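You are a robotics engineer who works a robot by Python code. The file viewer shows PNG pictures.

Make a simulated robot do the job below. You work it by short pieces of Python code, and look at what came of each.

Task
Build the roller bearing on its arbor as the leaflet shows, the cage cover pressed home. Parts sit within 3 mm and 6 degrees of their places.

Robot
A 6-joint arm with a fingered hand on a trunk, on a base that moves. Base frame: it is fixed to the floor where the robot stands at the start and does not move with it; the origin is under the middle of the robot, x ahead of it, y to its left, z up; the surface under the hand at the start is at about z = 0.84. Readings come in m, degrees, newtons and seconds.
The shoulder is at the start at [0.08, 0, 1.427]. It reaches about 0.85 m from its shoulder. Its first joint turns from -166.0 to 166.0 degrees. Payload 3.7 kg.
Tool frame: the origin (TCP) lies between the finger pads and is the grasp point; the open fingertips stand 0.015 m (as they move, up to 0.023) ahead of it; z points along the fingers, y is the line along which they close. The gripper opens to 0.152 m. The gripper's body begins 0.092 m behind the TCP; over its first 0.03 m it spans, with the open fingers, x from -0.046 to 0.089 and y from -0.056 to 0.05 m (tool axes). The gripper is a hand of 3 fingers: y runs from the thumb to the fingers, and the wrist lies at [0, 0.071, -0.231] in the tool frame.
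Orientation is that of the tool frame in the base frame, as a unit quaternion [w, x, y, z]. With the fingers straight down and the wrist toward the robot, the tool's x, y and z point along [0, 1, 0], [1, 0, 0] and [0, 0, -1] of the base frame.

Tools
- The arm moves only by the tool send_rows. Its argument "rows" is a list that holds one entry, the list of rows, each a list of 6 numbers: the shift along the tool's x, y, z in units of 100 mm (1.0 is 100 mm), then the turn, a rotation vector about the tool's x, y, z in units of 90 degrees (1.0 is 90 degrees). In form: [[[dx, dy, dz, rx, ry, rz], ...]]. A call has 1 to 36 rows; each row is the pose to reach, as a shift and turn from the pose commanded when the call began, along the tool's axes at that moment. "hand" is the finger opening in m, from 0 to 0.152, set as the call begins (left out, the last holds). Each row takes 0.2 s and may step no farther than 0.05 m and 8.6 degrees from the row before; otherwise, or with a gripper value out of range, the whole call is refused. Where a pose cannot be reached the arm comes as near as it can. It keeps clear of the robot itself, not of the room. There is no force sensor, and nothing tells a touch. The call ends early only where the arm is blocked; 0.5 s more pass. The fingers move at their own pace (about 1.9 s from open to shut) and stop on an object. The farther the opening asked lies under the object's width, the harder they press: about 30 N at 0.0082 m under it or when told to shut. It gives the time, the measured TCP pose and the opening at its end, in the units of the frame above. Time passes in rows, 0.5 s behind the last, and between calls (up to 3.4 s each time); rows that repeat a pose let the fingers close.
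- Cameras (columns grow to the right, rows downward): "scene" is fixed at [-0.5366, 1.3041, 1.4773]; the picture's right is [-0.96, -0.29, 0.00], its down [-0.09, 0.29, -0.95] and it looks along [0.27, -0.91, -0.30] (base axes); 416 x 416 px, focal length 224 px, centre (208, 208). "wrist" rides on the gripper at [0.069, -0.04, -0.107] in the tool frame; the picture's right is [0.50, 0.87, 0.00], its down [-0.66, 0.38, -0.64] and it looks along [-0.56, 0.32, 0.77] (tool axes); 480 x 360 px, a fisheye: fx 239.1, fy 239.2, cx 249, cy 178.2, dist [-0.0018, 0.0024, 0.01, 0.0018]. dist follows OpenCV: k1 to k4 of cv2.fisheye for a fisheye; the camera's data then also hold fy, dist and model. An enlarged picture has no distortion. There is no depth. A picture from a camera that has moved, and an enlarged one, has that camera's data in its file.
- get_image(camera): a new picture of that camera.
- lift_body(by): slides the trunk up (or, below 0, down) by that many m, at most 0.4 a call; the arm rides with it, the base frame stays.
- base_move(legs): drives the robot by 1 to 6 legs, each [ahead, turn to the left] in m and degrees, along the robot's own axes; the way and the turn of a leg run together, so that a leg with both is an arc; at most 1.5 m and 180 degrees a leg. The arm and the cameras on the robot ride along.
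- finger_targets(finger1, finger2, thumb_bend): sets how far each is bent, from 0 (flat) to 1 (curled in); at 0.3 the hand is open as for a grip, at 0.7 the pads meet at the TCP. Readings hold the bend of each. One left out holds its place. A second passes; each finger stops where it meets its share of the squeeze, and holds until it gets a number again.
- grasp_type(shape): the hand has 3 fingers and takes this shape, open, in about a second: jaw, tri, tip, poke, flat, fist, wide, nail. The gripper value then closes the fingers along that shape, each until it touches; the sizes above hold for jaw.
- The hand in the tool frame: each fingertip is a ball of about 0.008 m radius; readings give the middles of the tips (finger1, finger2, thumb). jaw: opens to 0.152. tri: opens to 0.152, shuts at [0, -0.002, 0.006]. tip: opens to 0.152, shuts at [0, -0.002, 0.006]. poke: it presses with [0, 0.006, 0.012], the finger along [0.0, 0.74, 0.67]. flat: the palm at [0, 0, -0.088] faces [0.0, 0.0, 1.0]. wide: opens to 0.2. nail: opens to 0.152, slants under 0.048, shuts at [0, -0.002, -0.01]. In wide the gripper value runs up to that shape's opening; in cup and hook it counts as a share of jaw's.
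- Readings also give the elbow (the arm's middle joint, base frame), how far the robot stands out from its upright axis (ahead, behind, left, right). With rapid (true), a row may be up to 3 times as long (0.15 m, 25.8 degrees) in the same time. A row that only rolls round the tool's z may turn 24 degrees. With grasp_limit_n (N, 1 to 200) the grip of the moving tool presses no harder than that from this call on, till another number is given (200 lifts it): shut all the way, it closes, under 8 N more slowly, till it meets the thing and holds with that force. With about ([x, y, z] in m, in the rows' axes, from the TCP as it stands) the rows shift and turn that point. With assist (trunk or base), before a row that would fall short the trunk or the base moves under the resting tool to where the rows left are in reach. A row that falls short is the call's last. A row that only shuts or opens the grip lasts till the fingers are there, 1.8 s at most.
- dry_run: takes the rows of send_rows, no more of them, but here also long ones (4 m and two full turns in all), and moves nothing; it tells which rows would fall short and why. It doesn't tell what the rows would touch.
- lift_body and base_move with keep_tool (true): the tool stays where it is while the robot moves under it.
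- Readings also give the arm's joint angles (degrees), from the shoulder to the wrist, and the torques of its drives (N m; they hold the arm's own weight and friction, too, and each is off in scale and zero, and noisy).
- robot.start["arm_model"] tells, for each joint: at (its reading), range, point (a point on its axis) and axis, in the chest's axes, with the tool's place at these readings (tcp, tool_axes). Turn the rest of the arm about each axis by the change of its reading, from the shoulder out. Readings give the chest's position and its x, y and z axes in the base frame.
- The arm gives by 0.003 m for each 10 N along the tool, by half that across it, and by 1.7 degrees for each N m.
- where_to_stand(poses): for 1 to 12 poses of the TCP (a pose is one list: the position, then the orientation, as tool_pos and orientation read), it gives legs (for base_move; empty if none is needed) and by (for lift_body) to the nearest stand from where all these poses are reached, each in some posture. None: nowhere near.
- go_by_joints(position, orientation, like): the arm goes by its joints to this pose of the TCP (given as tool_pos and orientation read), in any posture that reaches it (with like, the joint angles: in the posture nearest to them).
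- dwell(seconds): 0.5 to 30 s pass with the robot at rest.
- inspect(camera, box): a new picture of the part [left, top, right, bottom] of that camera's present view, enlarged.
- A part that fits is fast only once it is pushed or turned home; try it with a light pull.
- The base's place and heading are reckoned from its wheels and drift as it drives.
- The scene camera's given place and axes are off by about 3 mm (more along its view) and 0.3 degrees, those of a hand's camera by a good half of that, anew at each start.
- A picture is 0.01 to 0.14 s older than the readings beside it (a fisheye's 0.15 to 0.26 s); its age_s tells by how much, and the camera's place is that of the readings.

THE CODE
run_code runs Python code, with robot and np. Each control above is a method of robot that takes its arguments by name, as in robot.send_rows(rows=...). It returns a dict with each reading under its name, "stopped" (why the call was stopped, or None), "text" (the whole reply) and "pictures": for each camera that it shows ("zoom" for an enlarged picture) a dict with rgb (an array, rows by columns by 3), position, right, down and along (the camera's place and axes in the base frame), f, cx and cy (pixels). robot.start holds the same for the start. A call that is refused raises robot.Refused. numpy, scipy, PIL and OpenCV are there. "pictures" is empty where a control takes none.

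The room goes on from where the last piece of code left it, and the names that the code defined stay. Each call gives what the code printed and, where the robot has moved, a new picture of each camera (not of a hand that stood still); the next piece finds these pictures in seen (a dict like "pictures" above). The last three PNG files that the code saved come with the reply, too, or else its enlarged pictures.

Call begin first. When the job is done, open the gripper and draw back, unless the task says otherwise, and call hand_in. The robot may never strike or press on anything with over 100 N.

Request:
begin()

```text
The code runs in /workdir/runs/start0.
time_s: 0.0
tool_pos: [0.4738, -0.3705, 1.0876]
orientation: [-0.002, 0.707, 0.707, 0.0]
opening: 0.1515
shape: jaw
bend: [0.3, 0.3, 0.3]
fingertips: [[0.0725, 0.0417, 0.0062], [-0.0736, 0.0429, 0.0064], [0.0001, -0.0843, 0.0064]]
joint angles: [38.5, 78.6, 0.0, 2.3, -25.6, -112.2, -41.6]
joint torques: [0.96, 13.78, 1.8, 4.83, -0.41, -0.48, -0.11]
elbow: [0.3477, -0.2138, 1.3932]
trunk travel left (down, up): [-0.788, 0.052]
robot x, y, heading: [0.002, 0.0003, 0.0]
stands out: [0.607, 0.268, 0.304, 0.455]
chest position: [0.0008, -0.0001, 1.4286]
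chest axes: [[1.0, 0.0, 0.0], [0.0, 1.0, 0.0001], [0.0, -0.0001, 1.0]]
at 0 s; pictures: scene, wrist
```

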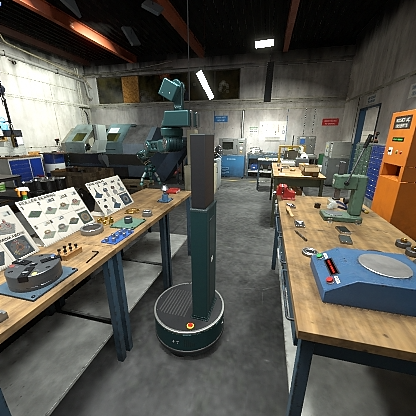

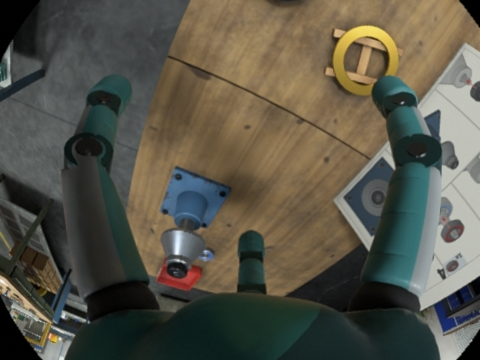

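```python
from PIL import Image
import json
print({k:v for k,v in robot.start.items() if k not in('pictures','text')})
for k,p in robot.start['pictures'].items():
    print(k,{a:b for a,b in p.items() if a!='rgb'})
r=robot.inspect(camera='scene',box=[0,160,180,340])
print(r['text'])
r=robot.inspect(camera='scene',box=[70,165,170,265])
r=robot.inspect(camera='scene',box=[0,180,100,280])
```

```text
{'stopped': None, 'time_s': 0.0, 'tool_pos': [0.4738, -0.3705, 1.0876], 'orientation': [-0.002, 0.707, 0.707, 0.0], 'opening': 0.1515, 'shape': 'jaw', 'bend': [0.3, 0.3, 0.3], 'fingertips': [[0.0725, 0.0417, 0.0062], [-0.0736, 0.0429, 0.0064], [0.0001, -0.0843, 0.0064]], 'joint angles': [38.5, 78.6, 0.0, 2.3, -25.6, -112.2, -41.6], 'joint torques': [0.96, 13.78, 1.8, 4.83, -0.41, -0.48, -0.11], 'elbow': [0.3477, -0.2138, 1.3932], 'trunk travel left (down, up)': [-0.788, 0.052], 'robot x, y, heading': [0.002, 0.0003, 0.0], 'stands out': [0.607, 0.268, 0.304, 0.455], 'chest position': [0.0008, -0.0001, 1.4286], 'chest axes': [[1.0, 0.0, 0.0], [0.0, 1.0, 0.0001], [0.0, -0.0001, 1.0]], 'arm_model': {'at': [38.53, 78.58, 0.0, 2.29, -25.61, -112.22, -41.62], 'range': [[-164.0, 164.0], [-66.0, 124.0], [0.0, 0.0], [2.0, 147.0], [-164.0, 164.0], [-115.0, 55.0], [-172.0, 172.0]], 'point': [[0.0799, 0.0002, 0.0983], [0.0799, 0.0002, 0.0001], [0.1585, -0.0623, -0.0202], [0.3471, -0.2125, -0.0331], [0.4074, -0.2606, -0.081], [0.5449, -0.37, -0.1092], [0.4997, -0.3699, -0.1627]], 'axis': [[0.0, -0.0001, -1.0], [-0.6229, -0.7823, 0.0001], [0.0, 0.0, 0.0], [-0.6229, -0.7823, 0.0001], [0.7724, -0.615, -0.1586], [-0.508, -0.7481, 0.4269], [-0.645, 0.002, -0.7642]], 'slides': [False, False, False, False, False, False, False], 'tcp': [0.4735, -0.3695, -0.3396], 'tool_axes': [[0.0007, 1.0, 0.002],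 [1.0, -0.0007, -0.0029], [-0.0029, 0.002, -1.0]]}}
scene {'position': array([-0.5366,  1.3041,  1.4773]), 'right': array([-0.9583, -0.2857,  0.    ]), 'down': array([-0.0867,  0.2909, -0.9528]), 'along': array([ 0.2722, -0.9131, -0.3036]), 'f': 224.1, 'cx': 208.0, 'cy': 208.0, 'age_s': 0.094}
wrist {'position': array([ 0.4349, -0.3012,  1.1943]), 'right': array([ 0.8656,  0.5007, -0.0019]), 'down': array([ 0.3851, -0.6632,  0.6417]), 'along': array([ 0.3201, -0.5562, -0.7669]), 'f': 239.1, 'cx': 249.0, 'cy': 178.2, 'fy': 239.2, 'dist': array([-0.0018,  0.0024,  0.01  ,  0.0018]), 'model': 'fisheye', 'age_s': 0.202}
2.31 times; it has an f, cx and cy of its own
at 0 s; pictures: 002_zoom.png, 003_zoom.png, 004_zoom.png
```

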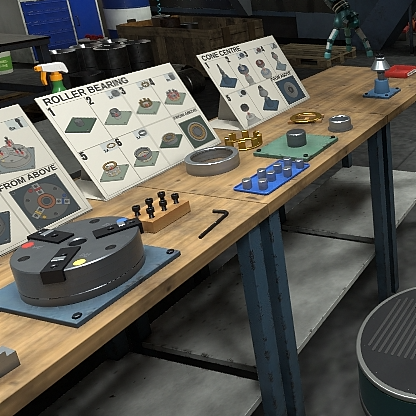

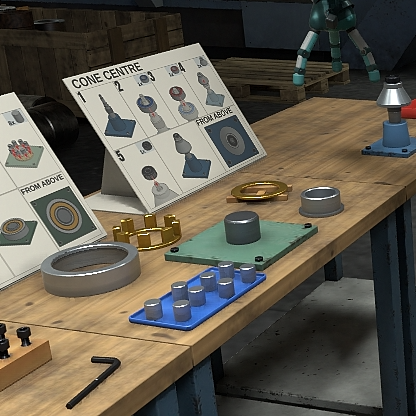

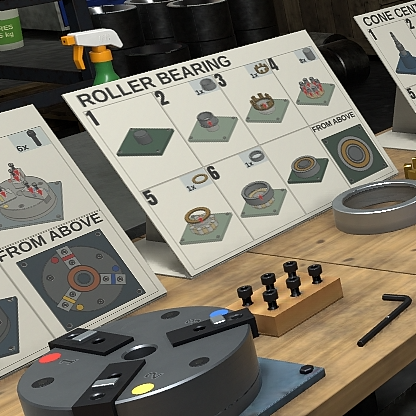

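```python
r=robot.inspect(camera='scene',box=[15,185,95,265])
r=robot.inspect(camera='scene',box=[20,190,65,235])
r=robot.inspect(camera='scene',box=[50,187,95,232])
```

```text
at 0 s; pictures: 005_zoom.png, 006_zoom.png, 007_zoom.png
```

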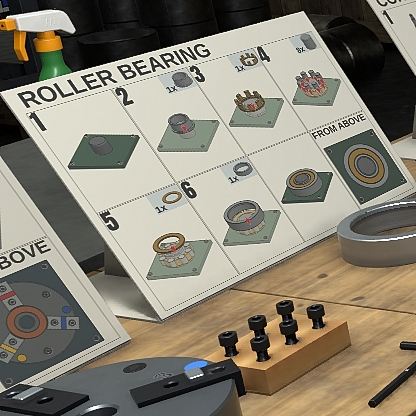

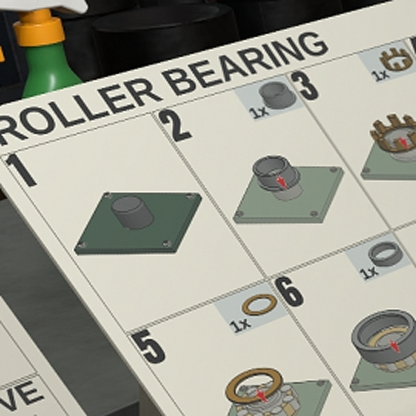

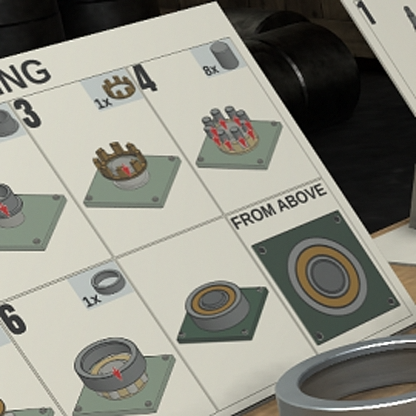

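```python
import cv2, numpy as np
from scipy.spatial.transform import Rotation as Rot
np.set_printoptions(precision=4,suppress=True,linewidth=150)
def q2R(q): return Rot.from_quat([q[1],q[2],q[3],q[0]]).as_matrix()
def R2q(R):
    x,y,z,w=Rot.from_matrix(R).as_quat(); return [w,x,y,z]
def ray(p,u,v):
    if p.get('model')=='fisheye':
        K=np.array([[p['f'],0,p['cx']],[0,p['fy'],p['cy']],[0,0,1.]])
        xd=(u-p['cx'])/p['f']; yd=(v-p['cy'])/p['fy']
        rd=np.hypot(xd,yd); th=rd; k=p['dist']
        for i in range(20):
            f=th*(1+k[0]*th**2+k[1]*th**4+k[2]*th**6+k[3]*th**8)-rd
            df=1+3*k[0]*th**2+5*k[1]*th**4+7*k[2]*th**6+9*k[3]*th**8
            th-=f/df
        s=np.sin(th)/max(rd,1e-9)
        d=np.array([xd*s,yd*s,np.cos(th)])
    else:
        d=np.array([(u-p['cx'])/p['f'],(v-p['cy'])/p.get('fy',p['f']),1.])
    d=d[0]*np.array(p['right'])+d[1]*np.array(p['down'])+d[2]*np.array(p['along'])
    return d/np.linalg.norm(d)
def hit(p,u,v,z):
    d=ray(p,u,v); o=np.array(p['position']); return o+d*(z-o[2])/d[2]
def proj(p,X):
    X=np.atleast_2d(X)-np.array(p['position'])
    x=X@np.array(p['right']);y=X@np.array(p['down']);z=X@np.array(p['along'])
    if p.get('model')=='fisheye':
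        r=np.hypot(x,y); th=np.arctan2(r,z);k=p['dist']
        rd=th*(1+k[0]*th**2+k[1]*th**4+k[2]*th**6+k[3]*th**8)
        return np.stack([p['cx']+p['f']*rd*x/np.maximum(r,1e-12),p['cy']+p['fy']*rd*y/np.maximum(r,1e-12)],1)
    return np.stack([p['cx']+p['f']*x/z,p['cy']+p.get('fy',p['f'])*y/z],1)
r=robot.inspect(camera='scene',box=[70,165,170,265]); Z=r['pictures']['zoom']
print({a:b for a,b in Z.items() if a!='rgb'})
for n,(u,v),z in [('arbor top',(241,216),.88),('arbor base',(241,238),.85),('inner',(321,208),.84),('cover',(259,190),.855),('cage',(147,240),.84),('outer',(91,278),.84),('tray a',(130,320),.84),('tray b',(189,329),.84),('tray c',(266,274),.84),('cone',(396,147),.85),('edge',(213,350),.84),('edge2',(400,195),.84),('leaf1',(150,213),.84),('leaf2',(265,157),.84),('leaf3',(106,235),.84)]:
    print(n,hit(Z,u,v,z))
W=robot.start['pictures']['wrist']
print(hit(W,366,60,.855),hit(W,195,195,.85))
```

```text
{'position': array([-0.5366,  1.3041,  1.4773]), 'right': array([-0.9583, -0.2857,  0.    ]), 'down': array([-0.0867,  0.2909, -0.9528]), 'along': array([ 0.2722, -0.9131, -0.3036]), 'f': 932.2, 'cx': 574.1, 'cy': 178.9, 'age_s': 0.094}
arbor top [ 0.5323 -0.0941  0.88  ]
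arbor base [ 0.5131 -0.0618  0.85  ]
inner [ 0.4761 -0.2759  0.84  ]
cover [ 0.6392 -0.3024  0.855 ]
cage [ 0.6918 -0.0245  0.84  ]
outer [0.659  0.1486 0.84  ]
tray a [0.4818 0.261  0.84  ]
tray b [0.3756 0.2607 0.84  ]
tray c [0.3858 0.0495 0.84  ]
cone [ 0.5242 -0.7062  0.85  ]
edge [0.2992 0.3064 0.84  ]
edge2 [ 0.3588 -0.3978  0.84  ]
leaf1 [ 0.7909 -0.1505  0.84  ]
leaf2 [ 0.805 -0.566  0.84 ]
leaf3 [ 0.7845 -0.0239  0.84  ]
[ 0.6121 -0.2627  0.855 ] [ 0.5058 -0.6447  0.85  ]
at 0 s; pictures: 008_zoom.png
```

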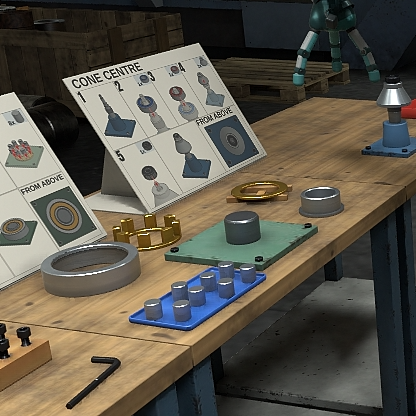

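```python
from scipy.optimize import least_squares
AM=robot.start['arm_model']
q0=np.array(AM['at']);RNG=np.array(AM['range']);PT=np.array(AM['point']);AX=np.array(AM['axis'])
tcp0=np.array(AM['tcp']);Rt0=np.array(AM['tool_axes']).T
IDX=[0,1,3,4,5,6]
def fk(q,chest=np.array([0,0,1.4286]),pts=False):
    R=np.eye(3);t=np.zeros(3);P=[]
    for i in IDX:
        P.append(R@PT[i]+t+chest)
        Ri=Rot.from_rotvec(AX[i]/np.linalg.norm(AX[i])*np.radians(q[i]-q0[i])).as_matrix()
        ti=PT[i]-Ri@PT[i]
        t=R@ti+t;R=R@Ri
    if pts: return R@tcp0+t+chest,R@Rt0,np.array(P)
    return R@tcp0+t+chest,R@Rt0
def Rdown(yaw):  # yaw 0 = start orientation
    return Rot.from_euler('z',yaw,degrees=True).as_matrix()@np.array([[0,1,0],[1,0,0],[0,0,-1.]])
def ik(p,R,seed,chest=np.array([0,0,1.4286])):
    def f(x):
        q=np.zeros(7);q[IDX]=x
        pp,RR=fk(q,chest)
        return np.r_[(pp-p)*1000,Rot.from_matrix(RR@R.T).as_rotvec()*300]
    s=np.clip(np.array(seed)[IDX],RNG[IDX,0]+.01,RNG[IDX,1]-.01)
    o=least_squares(f,s,bounds=(RNG[IDX,0],RNG[IDX,1]),max_nfev=60)
    q=np.zeros(7);q[IDX]=o.x
    return q,np.linalg.norm(o.fun)
print(fk(q0,pts=True))
import time
t=time.time()
for yaw in range(0,360,30):
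    best=None
    out=[]
    for seed in ([10,60,0,60,0,-40,0],[10,60,0,60,60,-60,90],[10,60,0,60,-60,-60,-90],[10,60,0,60,0,-40,160],[10,60,0,60,0,-40,-160],[10,60,0,60,0,30,160],[10,60,0,60,0,30,-160]):
        q,e=ik(np.array([.52,-.07,.88]),Rdown(yaw),seed,np.array([0,0,1.3]))
        if e<1 and not any(np.abs(q-o).max()<2 for o in out): out.append(q)
    print(yaw,[np.round(o).tolist() for o in out])
print(time.time()-t)
```

```text
(array([ 0.4735, -0.3695,  1.089 ]), array([[ 0.0007,  1.    , -0.0029],
       [ 1.    , -0.0007,  0.002 ],
       [ 0.002 , -0.0029, -1.    ]]), array([[ 0.0799,  0.0002,  1.5269],
       [ 0.0799,  0.0002,  1.4287],
       [ 0.3471, -0.2125,  1.3955],
       [ 0.4074, -0.2606,  1.3476],
       [ 0.5449, -0.37  ,  1.3194],
       [ 0.4997, -0.3699,  1.2659]]))
0 []
30 []
60 []
90 [[-0.0, 28.0, 0.0, 90.0, -44.0, -111.0, -109.0]]
120 [[1.0, 23.0, 0.0, 100.0, -34.0, -98.0, -133.0]]
150 [[5.0, 19.0, 0.0, 106.0, -16.0, -88.0, -160.0]]
180 [[11.0, 19.0, 0.0, 107.0, 7.0, -86.0, 171.0]]
210 [[16.0, 21.0, 0.0, 103.0, 27.0, -93.0, 144.0]]
240 [[18.0, 26.0, 0.0, 94.0, 41.0, -106.0, 119.0]]
270 []
300 []
330 []
5.781944274902344
at 0 s; pictures: none, as the robot has not moved
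```

```python
def sols(p,R,ch=1.4286,base=(0,0)):
    out=[]
    for seed in ([10,40,0,80,0,-80,160],[10,40,0,80,0,-80,-160],[10,60,0,40,-40,-100,-60],[10,60,0,40,40,-100,60]):
        q,e=ik(np.array(p),R,seed,np.array([base[0],base[1],ch]))
        if e<1 and not any(np.abs(q-o).max()<2 for o in out): out.append(q)
    return [np.round(o).astype(int).tolist() for o in out]
for p in ([.52,-.07,.88],[.52,-.07,1.08],[.68,.14,.86],[.42,.2,.86]):
    print(p)
    for yaw in (0,45,90,135,180,225,270,315):
        print('  ',yaw,sols(p,Rdown(yaw)))
```

```text
[0.52, -0.07, 0.88]
   0 [[8, 49, 0, 21, -5, -110, -8]]
   45 [[2, 37, 0, 45, -30, -109, -51]]
   90 [[0, 25, 0, 67, -40, -92, -91]]
   135 [[3, 16, 0, 82, -28, -68, -134]]
   180 [[11, 13, 0, 86, 8, -60, 168]]
   225 [[17, 19, 0, 77, 36, -77, 116]]
   270 [[18, 30, 0, 59, 39, -100, 76]]
   315 [[14, 42, 0, 35, 21, -112, 33]]
[0.52, -0.07, 1.08]
   0 []
   45 []
   90 []
   135 [[3, 27, 0, 110, -26, -104, -152]]
   180 []
   225 [[17, 30, 0, 106, 37, -109, 139]]
   270 []
   315 []
[0.68, 0.14, 0.86]
   0 []
   45 []
   90 []
   135 []
   180 []
   225 []
   270 []
   315 []
[0.42, 0.2, 0.86]
   0 []
   45 []
   90 [[-38, 25, 0, 64, -33, -112, -58]]
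   135 [[-41, 14, 0, 80, -40, -90, -96]]
   180 [[-37, 6, 0, 91, -25, -65, -139]]
   225 [[-27, 5, 0, 93, 13, -59, 160]]
   270 [[-21, 11, 0, 84, 37, -81, 110]]
   315 [[-21, 21, 0, 69, 38, -106, 72]]
at 0 s; pictures: none, as the robot has not moved
```

```python
ST={'r':robot.start}
def upd(r):
    ST['r']=r; return r
def cur():
    r=ST['r']; return np.array(r['tool_pos']),q2R(r['orientation'])
def yaw_of(R):
    M=R@Rdown(0).T
    return np.degrees(np.arctan2(M[1,0],M[0,0]))
def show(r=None):
    r=r or ST['r']; R=q2R(r['orientation'])
    print('t',r['time_s'],'pos',r['tool_pos'],'yaw %.1f'%yaw_of(R),'z',np.round(R[:,2],4),'open',r['opening'],'q',r['joint angles'],'chest',r['chest position'][2],'stopped',r['stopped'])
def mkrows(p0,R0,wps,step=0.03,astep=7.0,hold=0):
    rows=[];pp,RR=p0,R0
    for (p,R) in wps:
        p=np.array(p,float)
        rv=Rot.from_matrix(RR.T@R).as_rotvec()
        n=max(1,int(np.ceil(np.linalg.norm(p-pp)/step-1e-6)),int(np.ceil(np.degrees(np.linalg.norm(rv))/astep-1e-6)))
        for i in range(1,n+1):
            pi=pp+(p-pp)*i/n; Ri=RR@Rot.from_rotvec(rv*i/n).as_matrix()
            rows.append(list(R0.T@(pi-p0)*10)+list(Rot.from_matrix(R0.T@Ri).as_rotvec()/(np.pi/2)))
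        pp,RR=p,R
    rows+= [rows[-1]]*hold
    return [[float(x) for x in r] for r in rows]
p0,R0=cur()
rows=mkrows(p0,R0,[([.45,-.33,1.06],Rdown(-45)),([.45,-.25,1.04],Rdown(-100)),([.45,-.2,1.04],Rdown(-150))])
print(len(rows))
print(robot.dry_run(rows=[rows])['text'])
rows=mkrows(p0,R0,[([.45,-.33,1.06],Rdown(45)),([.45,-.25,1.04],Rdown(100)),([.45,-.2,1.04],Rdown(150))])
print(robot.dry_run(rows=[rows])['text'])
```

```text
23
would fall short: row 2, 3, 4, 5, 6, 7, 8, 9, 10, 11, 12, 13, 14, 15, 16, 17, 18, 19, 20, 21, 22, 23 (row 2: joint 3, 5 at its end (1 is at the shoulder); short by 0.005 m and 3.0 degrees; another posture of the arm reaches the last pose; with assist the robot looks for a place from which the rows are in reach)
fingertips at the last pose, as now bent (base frame): [[0.45, -0.283, 1.034], [0.377, -0.157, 1.034], [0.523, -0.157, 1.034]]
would fall short: row 1, 2, 3, 4, 5, 6, 7, 8, 9, 10, 11, 12, 13, 14, 15, 16, 17, 18, 19, 20, 21, 22, 23 (row 1: joint 3 at its end (1 is at the shoulder); short by 0.007 m and 5.0 degrees; no clear posture reaches the last pose from here; it does with the base 0.2 m ahead and 0.0 to the left; with assist the robot looks for a place from which the rows are in reach)
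fingertips at the last pose, as now bent (base frame): [[0.377, -0.241, 1.034], [0.45, -0.115, 1.034], [0.523, -0.241, 1.034]]
at 0 s; pictures: scene, wrist
```

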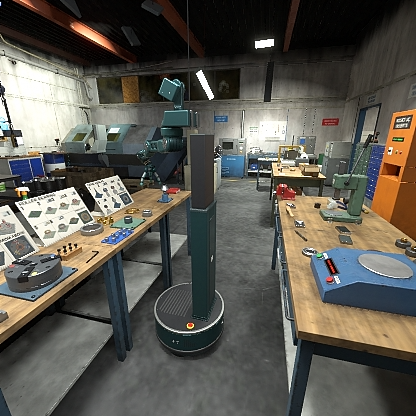

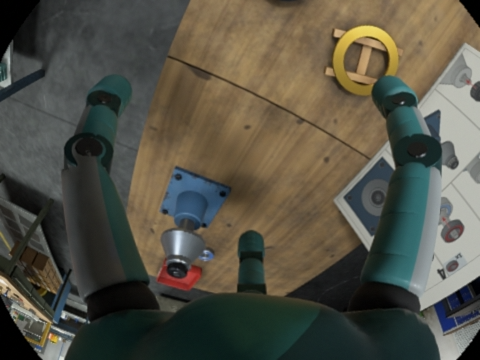

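```python
tp=np.array([.52,-.22,1.05]);
for yaw in (200,210,225,240):
    print(yaw,sols(tp,Rdown(yaw)))
q1,e=ik(tp,Rdown(210),[30,30,0,100,20,-100,160]);print(q1,e)
for s in np.linspace(0,1,11):
    p,R=fk(q0+(q1-q0)*s);print(np.round(p,3),np.round(R[:,2],2))
```

```text
200 [[33, 32, 0, 93, 31, -97, 139]]
210 [[34, 34, 0, 90, 36, -101, 130]]
225 [[35, 37, 0, 84, 41, -107, 118]]
240 [[35, 40, 0, 78, 45, -114, 106]]
[  33.9928   33.9184    0.       89.6649   36.0387 -100.8859  130.3209] 4.3065094338819843e-13
[ 0.474 -0.37   1.089] [-0.  0. -1.]
[ 0.507 -0.388  1.075] [ 0.11 -0.16 -0.98]
[ 0.531 -0.403  1.068] [ 0.18 -0.31 -0.93]
[ 0.546 -0.41   1.064] [ 0.19 -0.43 -0.88]
[ 0.552 -0.41   1.062] [ 0.16 -0.51 -0.85]
[ 0.552 -0.401  1.058] [ 0.11 -0.54 -0.83]
[ 0.548 -0.382  1.053] [ 0.05 -0.52 -0.85]
[ 0.541 -0.354  1.048] [ 0.   -0.45 -0.89]
[ 0.535 -0.317  1.044] [-0.02 -0.34 -0.94]
[ 0.528 -0.271  1.044] [-0.02 -0.18 -0.98]
[ 0.52 -0.22  1.05] [ 0.  0. -1.]
at 0 s; pictures: none, as the robot has not moved
```

```python
r=upd(robot.go_by_joints(position=tp.tolist(),orientation=R2q(Rdown(210)),like=q1.tolist()));show()
print(r['text'])
```

```text
t 4.0 pos [0.5204, -0.2189, 1.0504] yaw -150.3 z [ 0.0027  0.0007 -1.    ] open 0.1515 q [34.0, 33.9, 0.0, 90.1, 36.2, -101.1, 130.7] chest 1.4263 stopped None
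time_s: 4.0
tool_pos: [0.5204, -0.2189, 1.0504]
orientation: [-0.001, 0.865, -0.502, 0.001]
opening: 0.1515
shape: jaw
bend: [0.3, 0.3, 0.3]
fingertips: [[0.0725, 0.0417, 0.0062], [-0.0736, 0.0429, 0.0064], [0.0001, -0.0843, 0.0064]]
joint angles: [34.0, 33.9, 0.0, 90.1, 36.2, -101.1, 130.7]
joint torques: [0.21, 10.31, 1.77, 5.41, 0.2, 0.61, -0.2]
elbow: [0.262, -0.1242, 1.1629]
trunk travel left (down, up): [-0.788, 0.052]
robot x, y, heading: [0.002, 0.0003, 0.0]
stands out: [0.617, 0.268, 0.304, 0.313]
chest position: [-0.0005, 0.0001, 1.4263]
chest axes: [[1.0, 0.0, 0.0], [0.0, 1.0, 0.0], [0.0, 0.0, 1.0]]
at 4 s; pictures: scene, wrist
```

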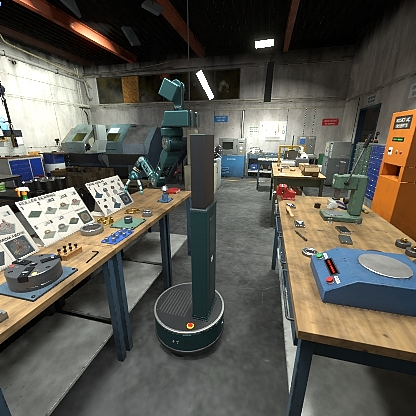

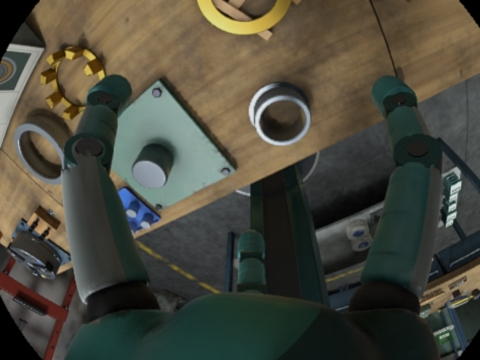

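```python
LIB={}
def zoom(name,X=None,box=None,half=40,cam='wrist',save=True):
    if box is None:
        p=robot.get_image(camera=cam)['pictures'][cam]
        u,v=proj(p,X)[0]
        H,Wd=p['rgb'].shape[:2]
        u=min(max(u,half),Wd-half);v=min(max(v,half),H-half)
        box=[int(round(u-half)),int(round(v-half)),int(round(u+half)),int(round(v+half))]
    r=robot.inspect(camera=cam,box=box)
    z=r['pictures']['zoom'];z=dict(z);z['tcp']=cur();LIB[name]=z
    return z
z=zoom('inner1',box=[240,70,325,155]);print({a:b for a,b in z.items() if a!='rgb'},z['rgb'].shape)
z=zoom('arbor1',box=[100,70,245,215])
z=zoom('cage1',box=[30,35,120,125])
```

```text
{'position': array([ 0.5881, -0.2592,  1.1569]), 'right': array([-0.5018, -0.8649, -0.0035]), 'down': array([-0.6633,  0.3823,  0.6434]), 'along': array([-0.5552,  0.3252, -0.7656]), 'f': 1178.0, 'cx': 54.5, 'cy': 594.8, 'age_s': 0.213, 'tcp': (array([ 0.5204, -0.2189,  1.0504]), array([[ 0.4961, -0.8683,  0.0027],
       [-0.8683, -0.4961,  0.0007],
       [ 0.0007, -0.0027, -1.    ]]))} (480, 480, 3)
at 4 s; pictures: 014_zoom.png, 015_zoom.png, 016_zoom.png
```

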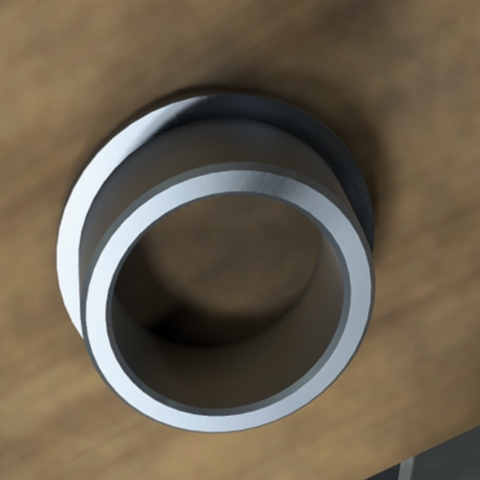

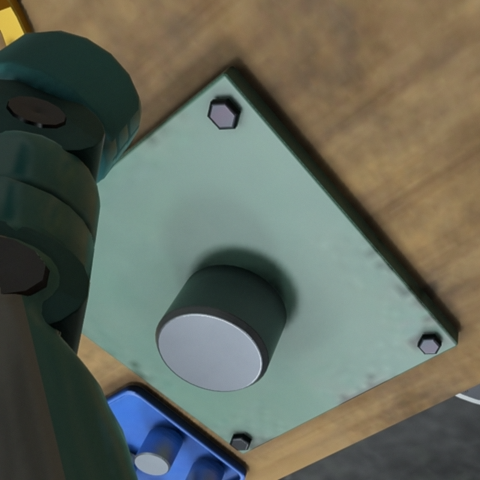

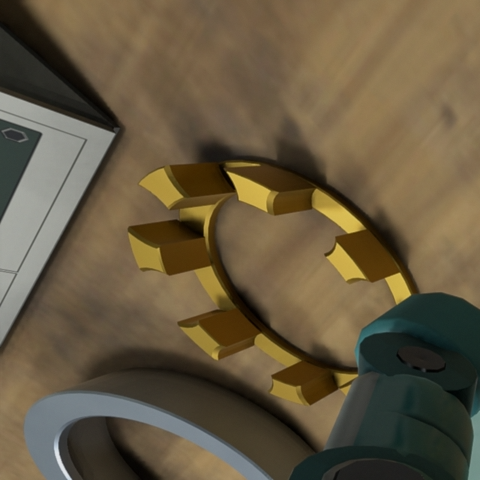

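```python
ST['cmd']=(tp.copy(),Rdown(210))
LOG=[]
def go(wps,hand=None,step=0.03,astep=7.0,hold=0,base='cmd',check=True,verbose=True,**kw):
    if isinstance(wps,tuple): wps=[wps]
    p0,R0=ST['cmd'] if base=='cmd' else cur()
    rows=mkrows(p0,R0,wps,step,astep,hold)
    assert len(rows)<=36,len(rows)
    if check:
        t=robot.dry_run(rows=[rows])['text']
        if 'would fall short' in t:
            raise RuntimeError(t)
    a=dict(rows=[rows]);a.update(kw)
    if hand is not None:a['hand']=hand
    r=upd(robot.send_rows(**a))
    # track the commanded pose
    pc,Rc=ST['cmd'];l=np.array(rows[-1])
    ST['cmd']=(pc+Rc@l[:3]/10,Rc@Rot.from_rotvec(l[3:]*np.pi/2).as_matrix())
    p,R=cur()
    LOG.append((ST['cmd'],(p,R),r['joint angles'],r['chest position']))
    if verbose:
        show(); print('   meas-cmd mm',np.round((p-ST['cmd'][0])*1000,1),'deg',np.round(np.degrees(Rot.from_matrix(R@ST['cmd'][1].T).as_rotvec()),2))
    return r
VIEWS=[]
def snap(name=None):
    r=robot.get_image(camera='wrist');p=dict(r['pictures']['wrist']);p['tcp']=cur();p['q']=ST['r']['joint angles'];p['name']=name;VIEWS.append(p);return p
print(robot.dry_run(rows=[[[0,0,0.01,0,0,0]]])['text'])
snap('a')
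r=go(([.56,-.12,1.0],Rdown(210)));print(r.keys(),r['pictures'].keys())
print(r['text'])
snap('b')
```

```text
every row is in reach
fingertips at the last pose, as now bent (base frame): [[0.52, -0.304, 1.043], [0.447, -0.178, 1.043], [0.593, -0.178, 1.043]]
t 5.4 pos [0.5603, -0.1199, 0.9997] yaw -150.0 z [-0.001  -0.0017 -1.    ] open 0.1515 q [20.3, 29.1, 0.0, 87.3, 29.5, -88.5, 136.4] chest 1.4263 stopped None
   meas-cmd mm [ 0.3  0.1 -0.3] deg [-0.1   0.06 -0.  ]
dict_keys(['stopped', 'text', 'time_s', 'tool_pos', 'orientation', 'opening', 'shape', 'bend', 'fingertips', 'joint angles', 'joint torques', 'elbow', "joints allow a turn about the tool's z of", 'trunk travel left (down, up)', 'robot x, y, heading', 'stands out', 'chest position', 'chest axes', 'pictures']) dict_keys([])
time_s: 5.4
tool_pos: [0.5603, -0.1199, 0.9997]
orientation: [0.001, 0.866, -0.5, 0.0]
opening: 0.1515
shape: jaw
bend: [0.3, 0.3, 0.3]
fingertips: [[0.0725, 0.0417, 0.0062], [-0.0736, 0.0429, 0.0064], [0.0001, -0.0843, 0.0064]]
joint angles: [20.3, 29.1, 0.0, 87.3, 29.5, -88.5, 136.4]
joint torques: [1.52, 8.95, 1.63, 6.04, 0.33, 0.59, -0.19]
elbow: [0.2626, -0.0688, 1.1478]
joints allow a turn about the tool's z of: [30.0, -60.0]
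trunk travel left (down, up): [-0.788, 0.052]
robot x, y, heading: [0.002, 0.0003, 0.0]
stands out: [0.657, 0.268, 0.304, 0.304]
chest position: [-0.0004, 0.0004, 1.4263]
chest axes: [[1.0, 0.0, -0.0001], [0.0, 1.0, -0.0001], [0.0001, 0.0001, 1.0]]
at 5 s; pictures: scene, wrist
```

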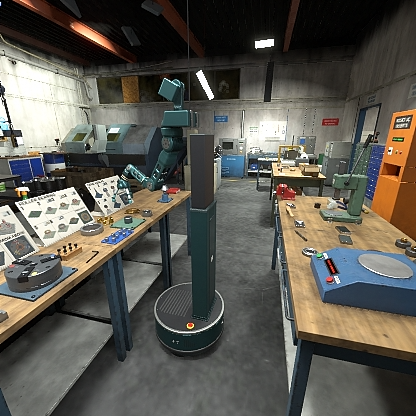

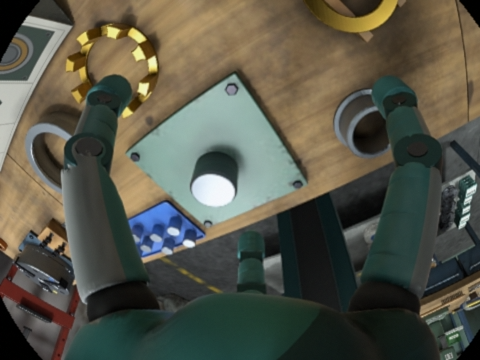

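```python
P0={'arbor':[.50,-.055,.87],'inner':[.465,-.24,.855],'cover':[.612,-.263,.855],'cage':[.68,-.03,.85],'outer':[.65,.145,.85],'tray':[.43,.15,.85]}
def zz(name,obj,half): 
    return zoom(name,np.array(P0[obj]),half=half)
def mosaic(ims,fn,cols=2):
    ims=[np.array(i) for i in ims]
    h=max(i.shape[0] for i in ims);w=max(i.shape[1] for i in ims)
    rows=(len(ims)+cols-1)//cols
    M=np.zeros((rows*h,cols*w,3),np.uint8)
    for k,i in enumerate(ims):
        M[(k//cols)*h:(k//cols)*h+i.shape[0],(k%cols)*w:(k%cols)*w+i.shape[1]]=i
    Image.fromarray(M).save(fn)
zz('arbor_b','arbor',45);zz('cage_b','cage',55)
go(([.51,-.07,.95],Rdown(185)));snap('c');zz('arbor_c','arbor',55)
go(([.51,-.07,.95],Rdown(235)));snap('d');zz('arbor_d','arbor',55)
go(([.51,-.07,.93],Rdown(275)));snap('e');zz('arbor_e','arbor',60)
go(([.48,-.24,.94],Rdown(210)));snap('f');zz('inner_f','inner',60)
go(([.61,-.26,.94],Rdown(200)));snap('g');zz('cover_g','cover',90)
mosaic([v['rgb'] for v in VIEWS[2:]],'m1.png',3)
mosaic([LIB[k]['rgb'] for k in ('arbor_b','arbor_c','arbor_d','arbor_e','inner_f','cover_g')],'m2.png',3)
```

```text
t 6.7 pos [0.5108, -0.0704, 0.9507] yaw -175.1 z [-0.0001  0.0028 -1.    ] open 0.1515 q [12.1, 13.7, 0.0, 100.9, 11.2, -76.1, 164.2] chest 1.4263 stopped None
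   meas-cmd mm [ 0.8 -0.4  0.7] deg [ 0.16  0.01 -0.06]
t 8.6 pos [0.5106, -0.0697, 0.949] yaw -124.7 z [ 0.0044  0.0007 -1.    ] open 0.1515 q [18.3, 20.5, 0.0, 90.4, 38.4, -95.7, 115.6] chest 1.4263 stopped None
   meas-cmd mm [ 0.6  0.3 -1. ] deg [ 0.04 -0.25  0.31]
t 10.3 pos [0.5099, -0.0696, 0.9294] yaw -84.8 z [ 0.0016  0.0081 -1.    ] open 0.1515 q [18.1, 28.7, 0.0, 72.3, 40.4, -113.2, 79.2] chest 1.4263 stopped None
   meas-cmd mm [-0.1  0.4 -0.6] deg [ 0.46 -0.09  0.16]
t 12.7 pos [0.4789, -0.2407, 0.94] yaw -150.2 z [ 0.0013  0.0062 -1.    ] open 0.1515 q [39.3, 24.9, 0.0, 81.1, 37.1, -89.5, 116.4] chest 1.4263 stopped None
   meas-cmd mm [-1.1 -0.7  0. ] deg [ 0.36 -0.07 -0.16]
t 14.3 pos [0.6113, -0.2581, 0.9404] yaw -160.0 z [-0.0049  0.0034 -1.    ] open 0.1515 q [31.4, 52.0, 0.0, 29.6, 35.6, -59.7, 116.3] chest 1.4263 stopped None
   meas-cmd mm [1.3 1.9 0.4] deg [0.2  0.28 0.04]
at 14 s; pictures: scene, wrist, m1.png, m2.png
```

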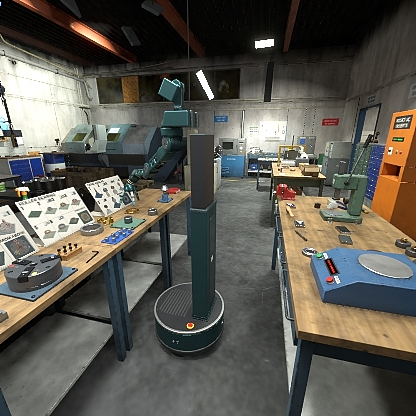

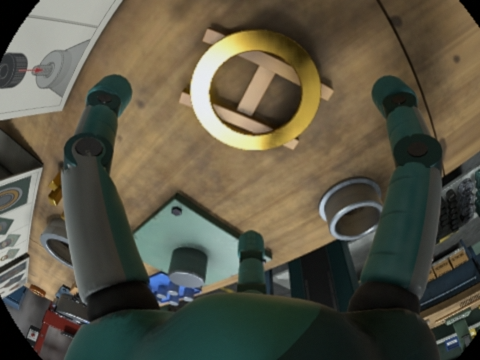

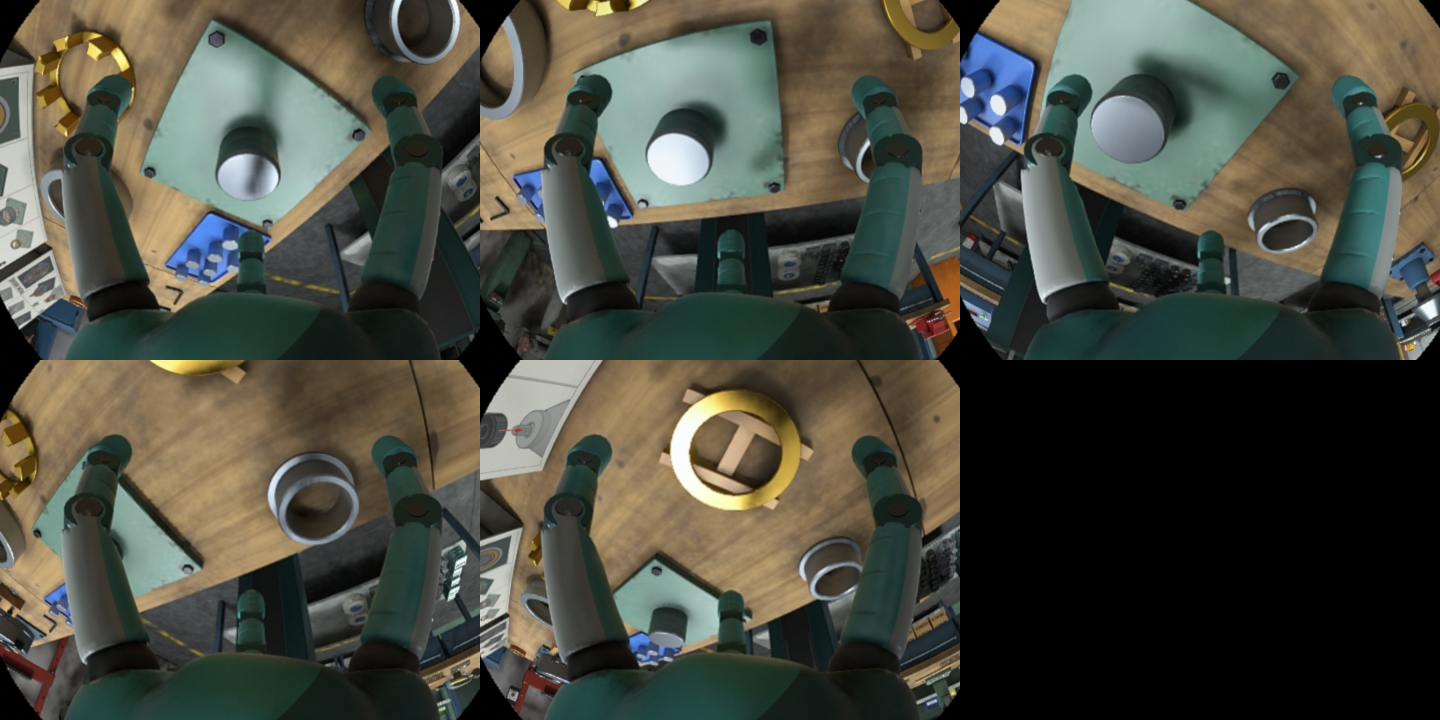

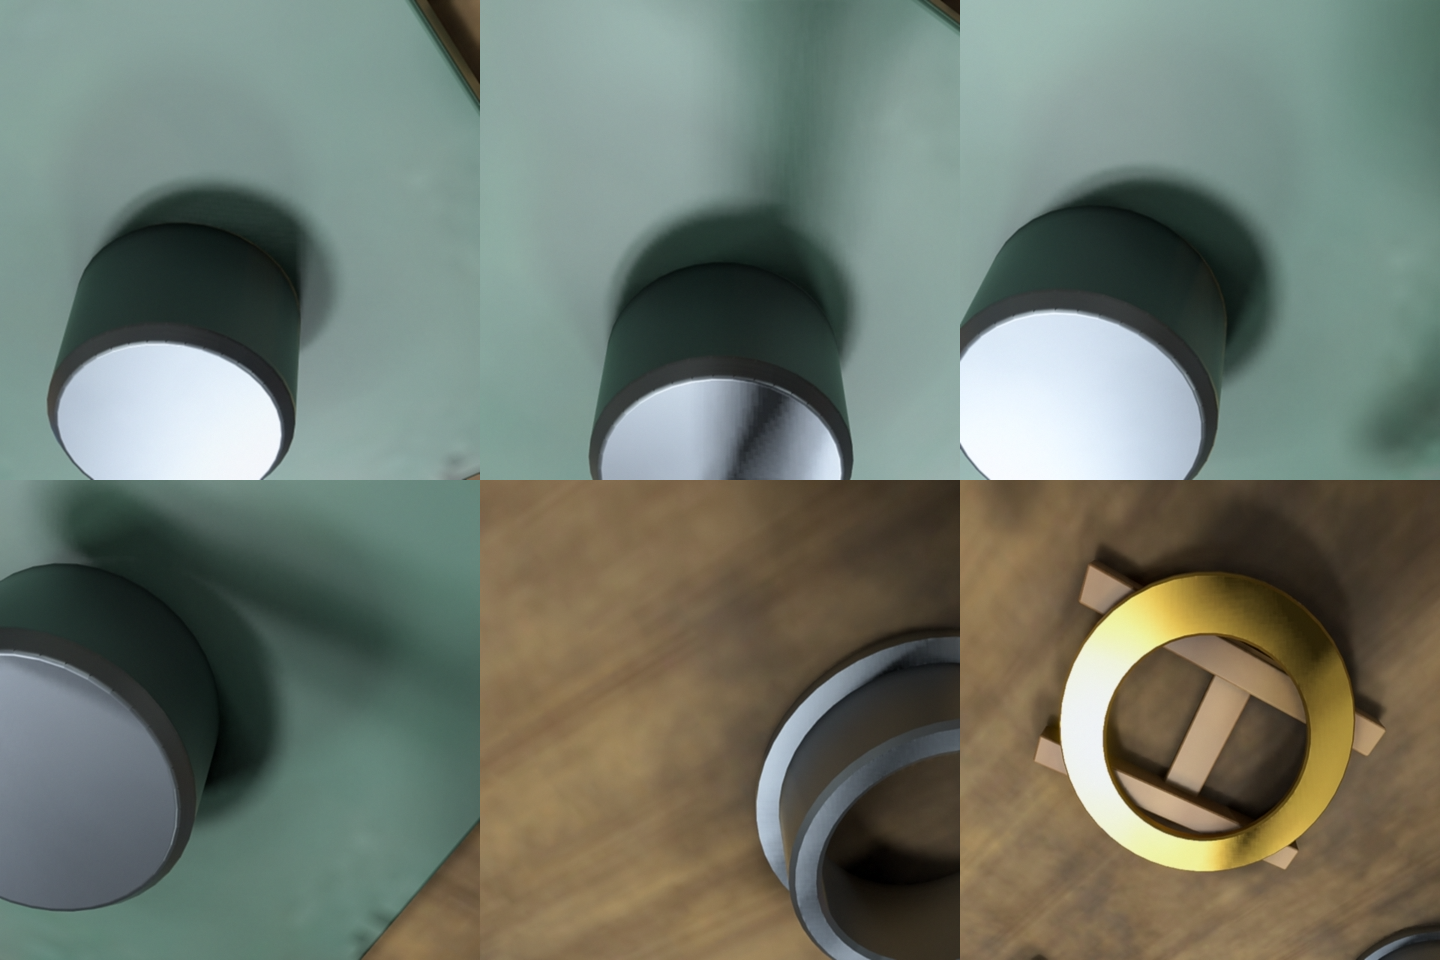

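```python
def sol1(p,yaw,ch,seed=None):
    q,e=ik(np.array(p),Rdown(yaw),seed or [10,30,0,80,20,-80,140],np.array([0,0,ch]))
    return np.round(q[IDX]).astype(int).tolist() if e<1 else None
for ch in (1.36,1.32,1.28):
    print('chest',ch)
    for n,p in [('arbor',[.49,-.06,.88]),('arborhi',[.49,-.06,.97]),('cover',[.61,-.26,.85]),('cage',[.68,-.03,.85]),('outer',[.65,.145,.85]),('tray',[.42,.15,.86]),('inner',[.44,-.26,.86])]:
        print('  ',n,[ (y,sol1(p,y,ch)) for y in (185,215,245,275)])
```

```text
chest 1.36
   arbor [(185, [11, 10, 105, 11, -77, 165]), (215, [16, 13, 101, 30, -87, 135]), (245, [18, 19, 92, 41, -102, 109]), (275, None)]
   arborhi [(185, [11, 17, 117, 10, -95, 168]), (215, [16, 20, 112, 31, -102, 144]), (245, [18, 25, 104, 45, -115, 121]), (275, None)]
   cover [(185, [30, 49, 31, 29, -49, 132]), (215, None), (245, None), (275, None)]
   cage [(185, [4, 49, 31, 9, -41, 166]), (215, None), (245, None), (275, None)]
   outer [(185, None), (215, [-12, 45, 39, 20, -48, 148]), (245, None), (275, None)]
   tray [(185, None), (215, [-21, 2, 111, 9, -74, 167]), (245, [-15, 5, 107, 29, -85, 135]), (275, [-13, 11, 100, 40, -101, 109])]
   inner [(185, [43, 17, 91, 29, -80, 134]), (215, [45, 23, 82, 39, -95, 107]), (245, [44, 30, 70, 40, -110, 81]), (275, None)]
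chest 1.32
   arbor [(185, [11, 13, 111, 10, -85, 167]), (215, [16, 16, 106, 30, -94, 139]), (245, [18, 21, 98, 42, -108, 114]), (275, None)]
   arborhi [(185, [11, 22, 121, 11, -103, 170]), (215, [16, 24, 116, 32, -109, 148]), (245, None), (275, None)]
   cover [(185, [30, 46, 46, 25, -60, 138]), (215, None), (245, None), (275, None)]
   cage [(185, [4, 46, 47, 7, -53, 169]), (215, [7, 51, 35, 31, -58, 128]), (245, None), (275, None)]
   outer [(185, None), (215, [-12, 43, 51, 18, -58, 152]), (245, [-9, 51, 35, 36, -66, 115]), (275, None)]
   tray [(185, None), (215, [-21, 4, 117, 9, -83, 168]), (245, [-15, 7, 113, 29, -92, 139]), (275, [-13, 13, 106, 42, -107, 115])]
   inner [(185, [43, 19, 97, 28, -87, 138]), (215, [45, 24, 88, 40, -101, 112]), (245, None), (275, None)]
chest 1.28
   arbor [(185, [11, 16, 116, 10, -93, 168]), (215, [16, 19, 111, 31, -101, 143]), (245, [18, 24, 103, 44, -113, 120]), (275, None)]
   arborhi [(185, [11, 27, 123, 11, -111, 172]), (215, None), (245, None), (275, None)]
   cover [(185, [30, 45, 56, 23, -68, 143]), (215, [32, 54, 37, 38, -77, 109]), (245, None), (275, None)]
   cage [(185, [4, 45, 56, 7, -62, 170]), (215, [7, 50, 47, 28, -67, 133]), (245, None), (275, None)]
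   outer [(185, None), (215, [-12, 43, 60, 16, -66, 155]), (245, [-9, 49, 47, 34, -75, 121]), (275, None)]
   tray [(185, None), (215, [-21, 8, 123, 9, -91, 170]), (245, [-15, 11, 119, 30, -100, 143]), (275, [-13, 16, 112, 44, -113, 121])]
   inner [(185, [43, 21, 102, 28, -94, 142]), (215, [45, 26, 94, 41, -107, 117]), (245, None), (275, None)]
at 14 s; pictures: none, as the robot has not moved
```

```python
go(([.58,-.15,1.05],Rdown(200)))
r=upd(robot.lift_body(by=-0.09));show()
ST['cmd']=(ST['cmd'][0]+[0,0,-0.09],ST['cmd'][1]);print((cur()[0]-ST['cmd'][0])*1000)
go(([.65,-.05,.95],Rdown(200)));snap('h');zz('cage_h','cage',90)
go(([.64,.12,.95],Rdown(215)));snap('i');zz('outer_i','outer',100)
go(([.45,.12,.95],Rdown(235)));snap('j');zz('tray_j','tray',110)
mosaic([v['rgb'] for v in VIEWS[-3:]]+[LIB[k]['rgb'] for k in ('cage_h','outer_i','tray_j')],'m1.png',3)
```

```text
t 16.0 pos [0.5816, -0.1499, 1.0489] yaw -160.0 z [ 0.0011  0.0016 -1.    ] open 0.1515 q [21.8, 35.7, 0.0, 86.5, 25.4, -90.0, 145.6] chest 1.4263 stopped None
   meas-cmd mm [ 1.6  0.1 -1.1] deg [ 0.09 -0.07 -0.05]
t 17.7 pos [0.5807, -0.1498, 0.9602] yaw -160.0 z [ 0.0011  0.0016 -1.    ] open 0.1515 q [21.9, 35.6, 0.0, 86.2, 25.5, -89.7, 145.4] chest 1.3381 stopped None
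[0.7 0.2 0.2]
t 19.1 pos [0.6528, -0.0506, 0.9487] yaw -160.0 z [-0.0011 -0.0016 -1.    ] open 0.1515 q [8.3, 42.3, 0.0, 70.5, 18.2, -77.1, 153.3] chest 1.3381 stopped None
   meas-cmd mm [ 2.8 -0.6 -1.3] deg [-0.09  0.07 -0.05]
t 20.9 pos [0.6409, 0.1204, 0.9473] yaw -145.2 z [-0.0018  0.0009 -1.    ] open 0.1515 q [-9.0, 41.9, 0.0, 70.9, 16.7, -76.4, 155.7] chest 1.3381 stopped None
   meas-cmd mm [ 0.9  0.4 -2.7] deg [ 0.05  0.1  -0.18]
t 22.8 pos [0.449, 0.119, 0.9483] yaw -124.9 z [ 0.0019 -0.0006 -1.    ] open 0.1515 q [-10.6, 15.3, 0.0, 119.4, 27.4, -102.2, 149.3] chest 1.3381 stopped None
   meas-cmd mm [-1.  -1.  -1.7] deg [-0.03 -0.11  0.09]
at 23 s; pictures: scene, wrist, m1.png
```

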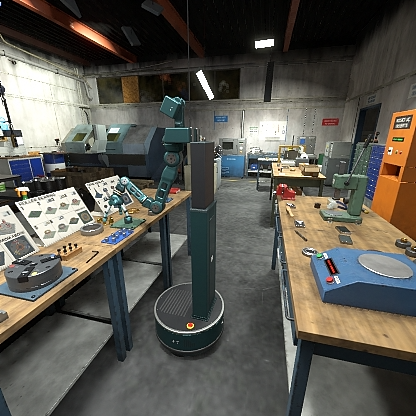

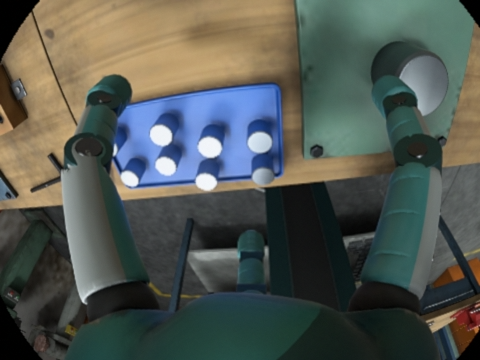

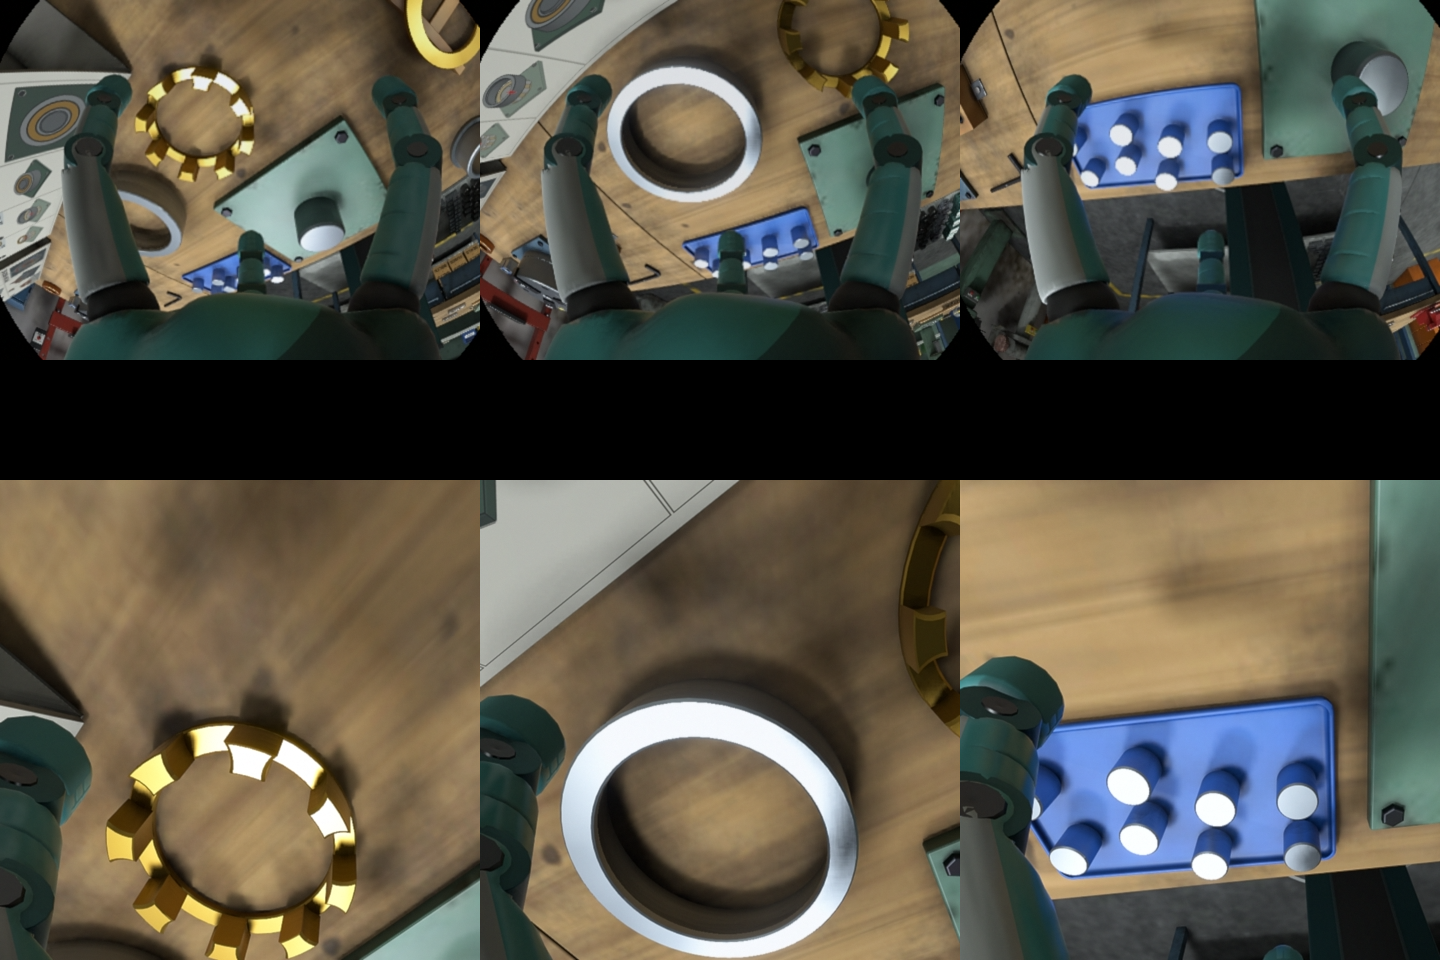

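```python
V={v['name']:v for v in VIEWS}
def tri(obs):
    A=np.zeros((3,3));b=np.zeros(3)
    for p,(u,v) in obs:
        d=ray(p,u,v);M=np.eye(3)-np.outer(d,d);A+=M;b+=M@np.array(p['position'])
    X=np.linalg.solve(A,b)
    return X,[np.round(proj(p,X)[0]-np.array(uv),1).tolist() for p,uv in obs]
OBS={'top':dict(a=(150,173),b=(213,190),c=(248,176),d=(198,159),e=(170,128),g=(188,274),h=(321,238)),
'B1':dict(b=(231,89),c=(216,39),d=(278,37),e=(321,81),a=(157,92),g=(177,211),h=(341,136),i=(459,100)),
'B2':dict(b=(135,157),c=(149,172),f=(38,173),h=(225,212),i=(349,150)),
'B3':dict(b=(208,222),c=(267,223),d=(163,204),a=(160,207),j=(316,151)),
'B4':dict(b=(297,184),c=(358,134),d=(294,187),e=(220,204),a=(225,172),f=(188,209))}
for k,o in OBS.items():
    print(k,*tri([(V[n],uv) for n,uv in o.items()]))
for v in VIEWS:
    p,R=v['tcp']
    print(v['name'],R.T@(v['position']-p),R.T@v['right'],R.T@v['along'])
```

```text
top [ 0.477  -0.0209  0.8881] [[1.3, -0.1], [1.1, -1.0], [-0.3, -1.5], [-3.8, -0.8], [-3.3, 0.9], [-1.1, 3.6], [1.7, -4.3]]
B1 [ 0.5651 -0.1005  0.8558] [[0.2, 0.6], [-1.7, -0.5], [1.4, 2.6], [-0.5, -0.2], [0.4, -0.3], [-1.6, 0.8], [1.5, -1.0], [-1.3, -0.6]]
B2 [0.5623 0.0528 0.8643] [[0.4, -1.3], [-3.6, -2.8], [-1.4, 5.7], [6.4, -1.2], [-5.1, -2.0]]
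B3 [0.3928 0.0535 0.8553] [[1.8, 1.8], [1.0, -0.7], [-4.8, -1.6], [0.8, -0.5], [1.5, -1.4]]
B4 [ 0.4039 -0.109   0.8573] [[0.8, -0.2], [-1.3, -1.6], [-4.5, 2.7], [2.0, 1.3], [1.2, -2.0], [-0.7, 1.3]]
a [ 0.0687 -0.0391 -0.1063] [0.502  0.8648 0.0015] [-0.5584  0.3228  0.7643]
b [ 0.0692 -0.0401 -0.1073] [ 0.4977  0.8674 -0.0007] [-0.5583  0.3209  0.7651]
c [ 0.0685 -0.0385 -0.107 ] [0.4991 0.8666 0.0001] [-0.5578  0.3212  0.7653]
d [ 0.0703 -0.0386 -0.1064] [ 0.4996  0.8662 -0.0012] [-0.5579  0.3228  0.7646]
e [ 0.069  -0.0386 -0.1069] [ 0.4984  0.8669 -0.0017] [-0.558   0.3223  0.7647]
f [ 0.0691 -0.0408 -0.1082] [ 0.4986  0.8668 -0.0025] [-0.5557  0.3218  0.7666]
g [ 0.0698 -0.039  -0.1077] [ 0.4976  0.8674 -0.0002] [-0.5569  0.3197  0.7667]
h [ 0.067  -0.0385 -0.1082] [0.5002 0.8659 0.0009] [-0.5581  0.3216  0.7649]
i [ 0.068  -0.0391 -0.1072] [ 0.5001  0.866  -0.0012] [-0.5564  0.3225  0.7658]
j [ 0.069  -0.0399 -0.1071] [ 0.4985  0.8668 -0.001 ] [-0.5578  0.3217  0.7651]
at 23 s; pictures: none, as the robot has not moved
```

```python
def camR(p): 
    R=np.stack([p['right'],p['down'],p['along']],1);U,_,Vt=np.linalg.svd(R);return U@Vt
def corr(p,m,d=None):
    R=camR(p);o=np.array(p['position'])+R@m[:3]/1000;R=R@Rot.from_rotvec(np.radians(m[3:6])).as_matrix()
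    if d is not None:
        o=o+d[:3]/1000;R=Rot.from_rotvec(np.radians(d[3:6])).as_matrix()@R
    q=dict(p);q['position']=o;q['right'],q['down'],q['along']=R.T;return q
names=list(OBS);X0=np.array([tri([(V[n],uv) for n,uv in OBS[k].items()])[0] for k in names])
def res(x):
    m=x[:6];X=x[6:].reshape(-1,3);o=[]
    for k,Xi in zip(names,X):
        for n,uv in OBS[k].items(): o+=list(proj(corr(V[n],m),Xi)[0]-uv)
    return np.r_[o,m[:3]/5,m[3:]/1.]
s=least_squares(res,np.r_[np.zeros(6),X0.ravel()],x_scale=np.r_[np.ones(6),np.ones(X0.size)*1e-3])
print(s.x[:6]);print(s.x[6:].reshape(-1,3));print(np.round(s.fun,1),s.fun.std())
r1=robot.dwell(seconds=1);show(r1);r2=robot.dwell(seconds=1);show(r2);r3=robot.get_image(camera='wrist');print(r3['text'],r3['pictures']['wrist']['position'],V['j']['position'])
```

```text
[-0.6229 -0.5576 -0.5506  0.1109 -0.1611 -0.7167]
[[ 0.478  -0.0208  0.8888]
 [ 0.5668 -0.0987  0.854 ]
 [ 0.5635  0.0533  0.8659]
 [ 0.3918  0.055   0.8533]
 [ 0.4045 -0.1085  0.8555]]
[ 1.9 -0.7  1.6 -0.7  0.1 -0.4 -2.6 -0.9 -0.8  0.5 -1.8  3.6  1.7 -2.4  0.4  0.5 -1.2  0.9  1.9  2.2  1.2 -1.5  1.5 -1.2 -2.3 -0.5  0.3  0.1 -1.7
  1.4  0.7 -1.6 -3.7 -2.5 -1.4  4.1  6.1  0.  -3.9  0.4  2.1  1.7  1.3  0.1 -4.2 -2.5  1.6 -1.1  1.   0.3  1.1  0.3 -1.1 -0.  -4.2  2.7  2.9  0.1
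  2.  -2.3 -0.2  0.1 -0.1 -0.1 -0.1  0.1 -0.2 -0.7] 1.9073503217800647
t 23.8 pos [0.45, 0.1193, 0.9483] yaw -125.0 z [-0.0012 -0.0038 -1.    ] open 0.1515 q [-10.6, 15.5, 0.0, 119.1, 27.4, -102.3, 149.4] chest 1.3381 stopped None
t 24.8 pos [0.4501, 0.1193, 0.9482] yaw -125.0 z [-0.0025 -0.0013 -1.    ] open 0.1515 q [-10.6, 15.5, 0.0, 119.1, 27.4, -102.3, 149.4] chest 1.3381 stopped None
taken [0.5296 0.1122 1.0555] [0.5282 0.1123 1.0556]
at 25 s; pictures: scene, wrist
```

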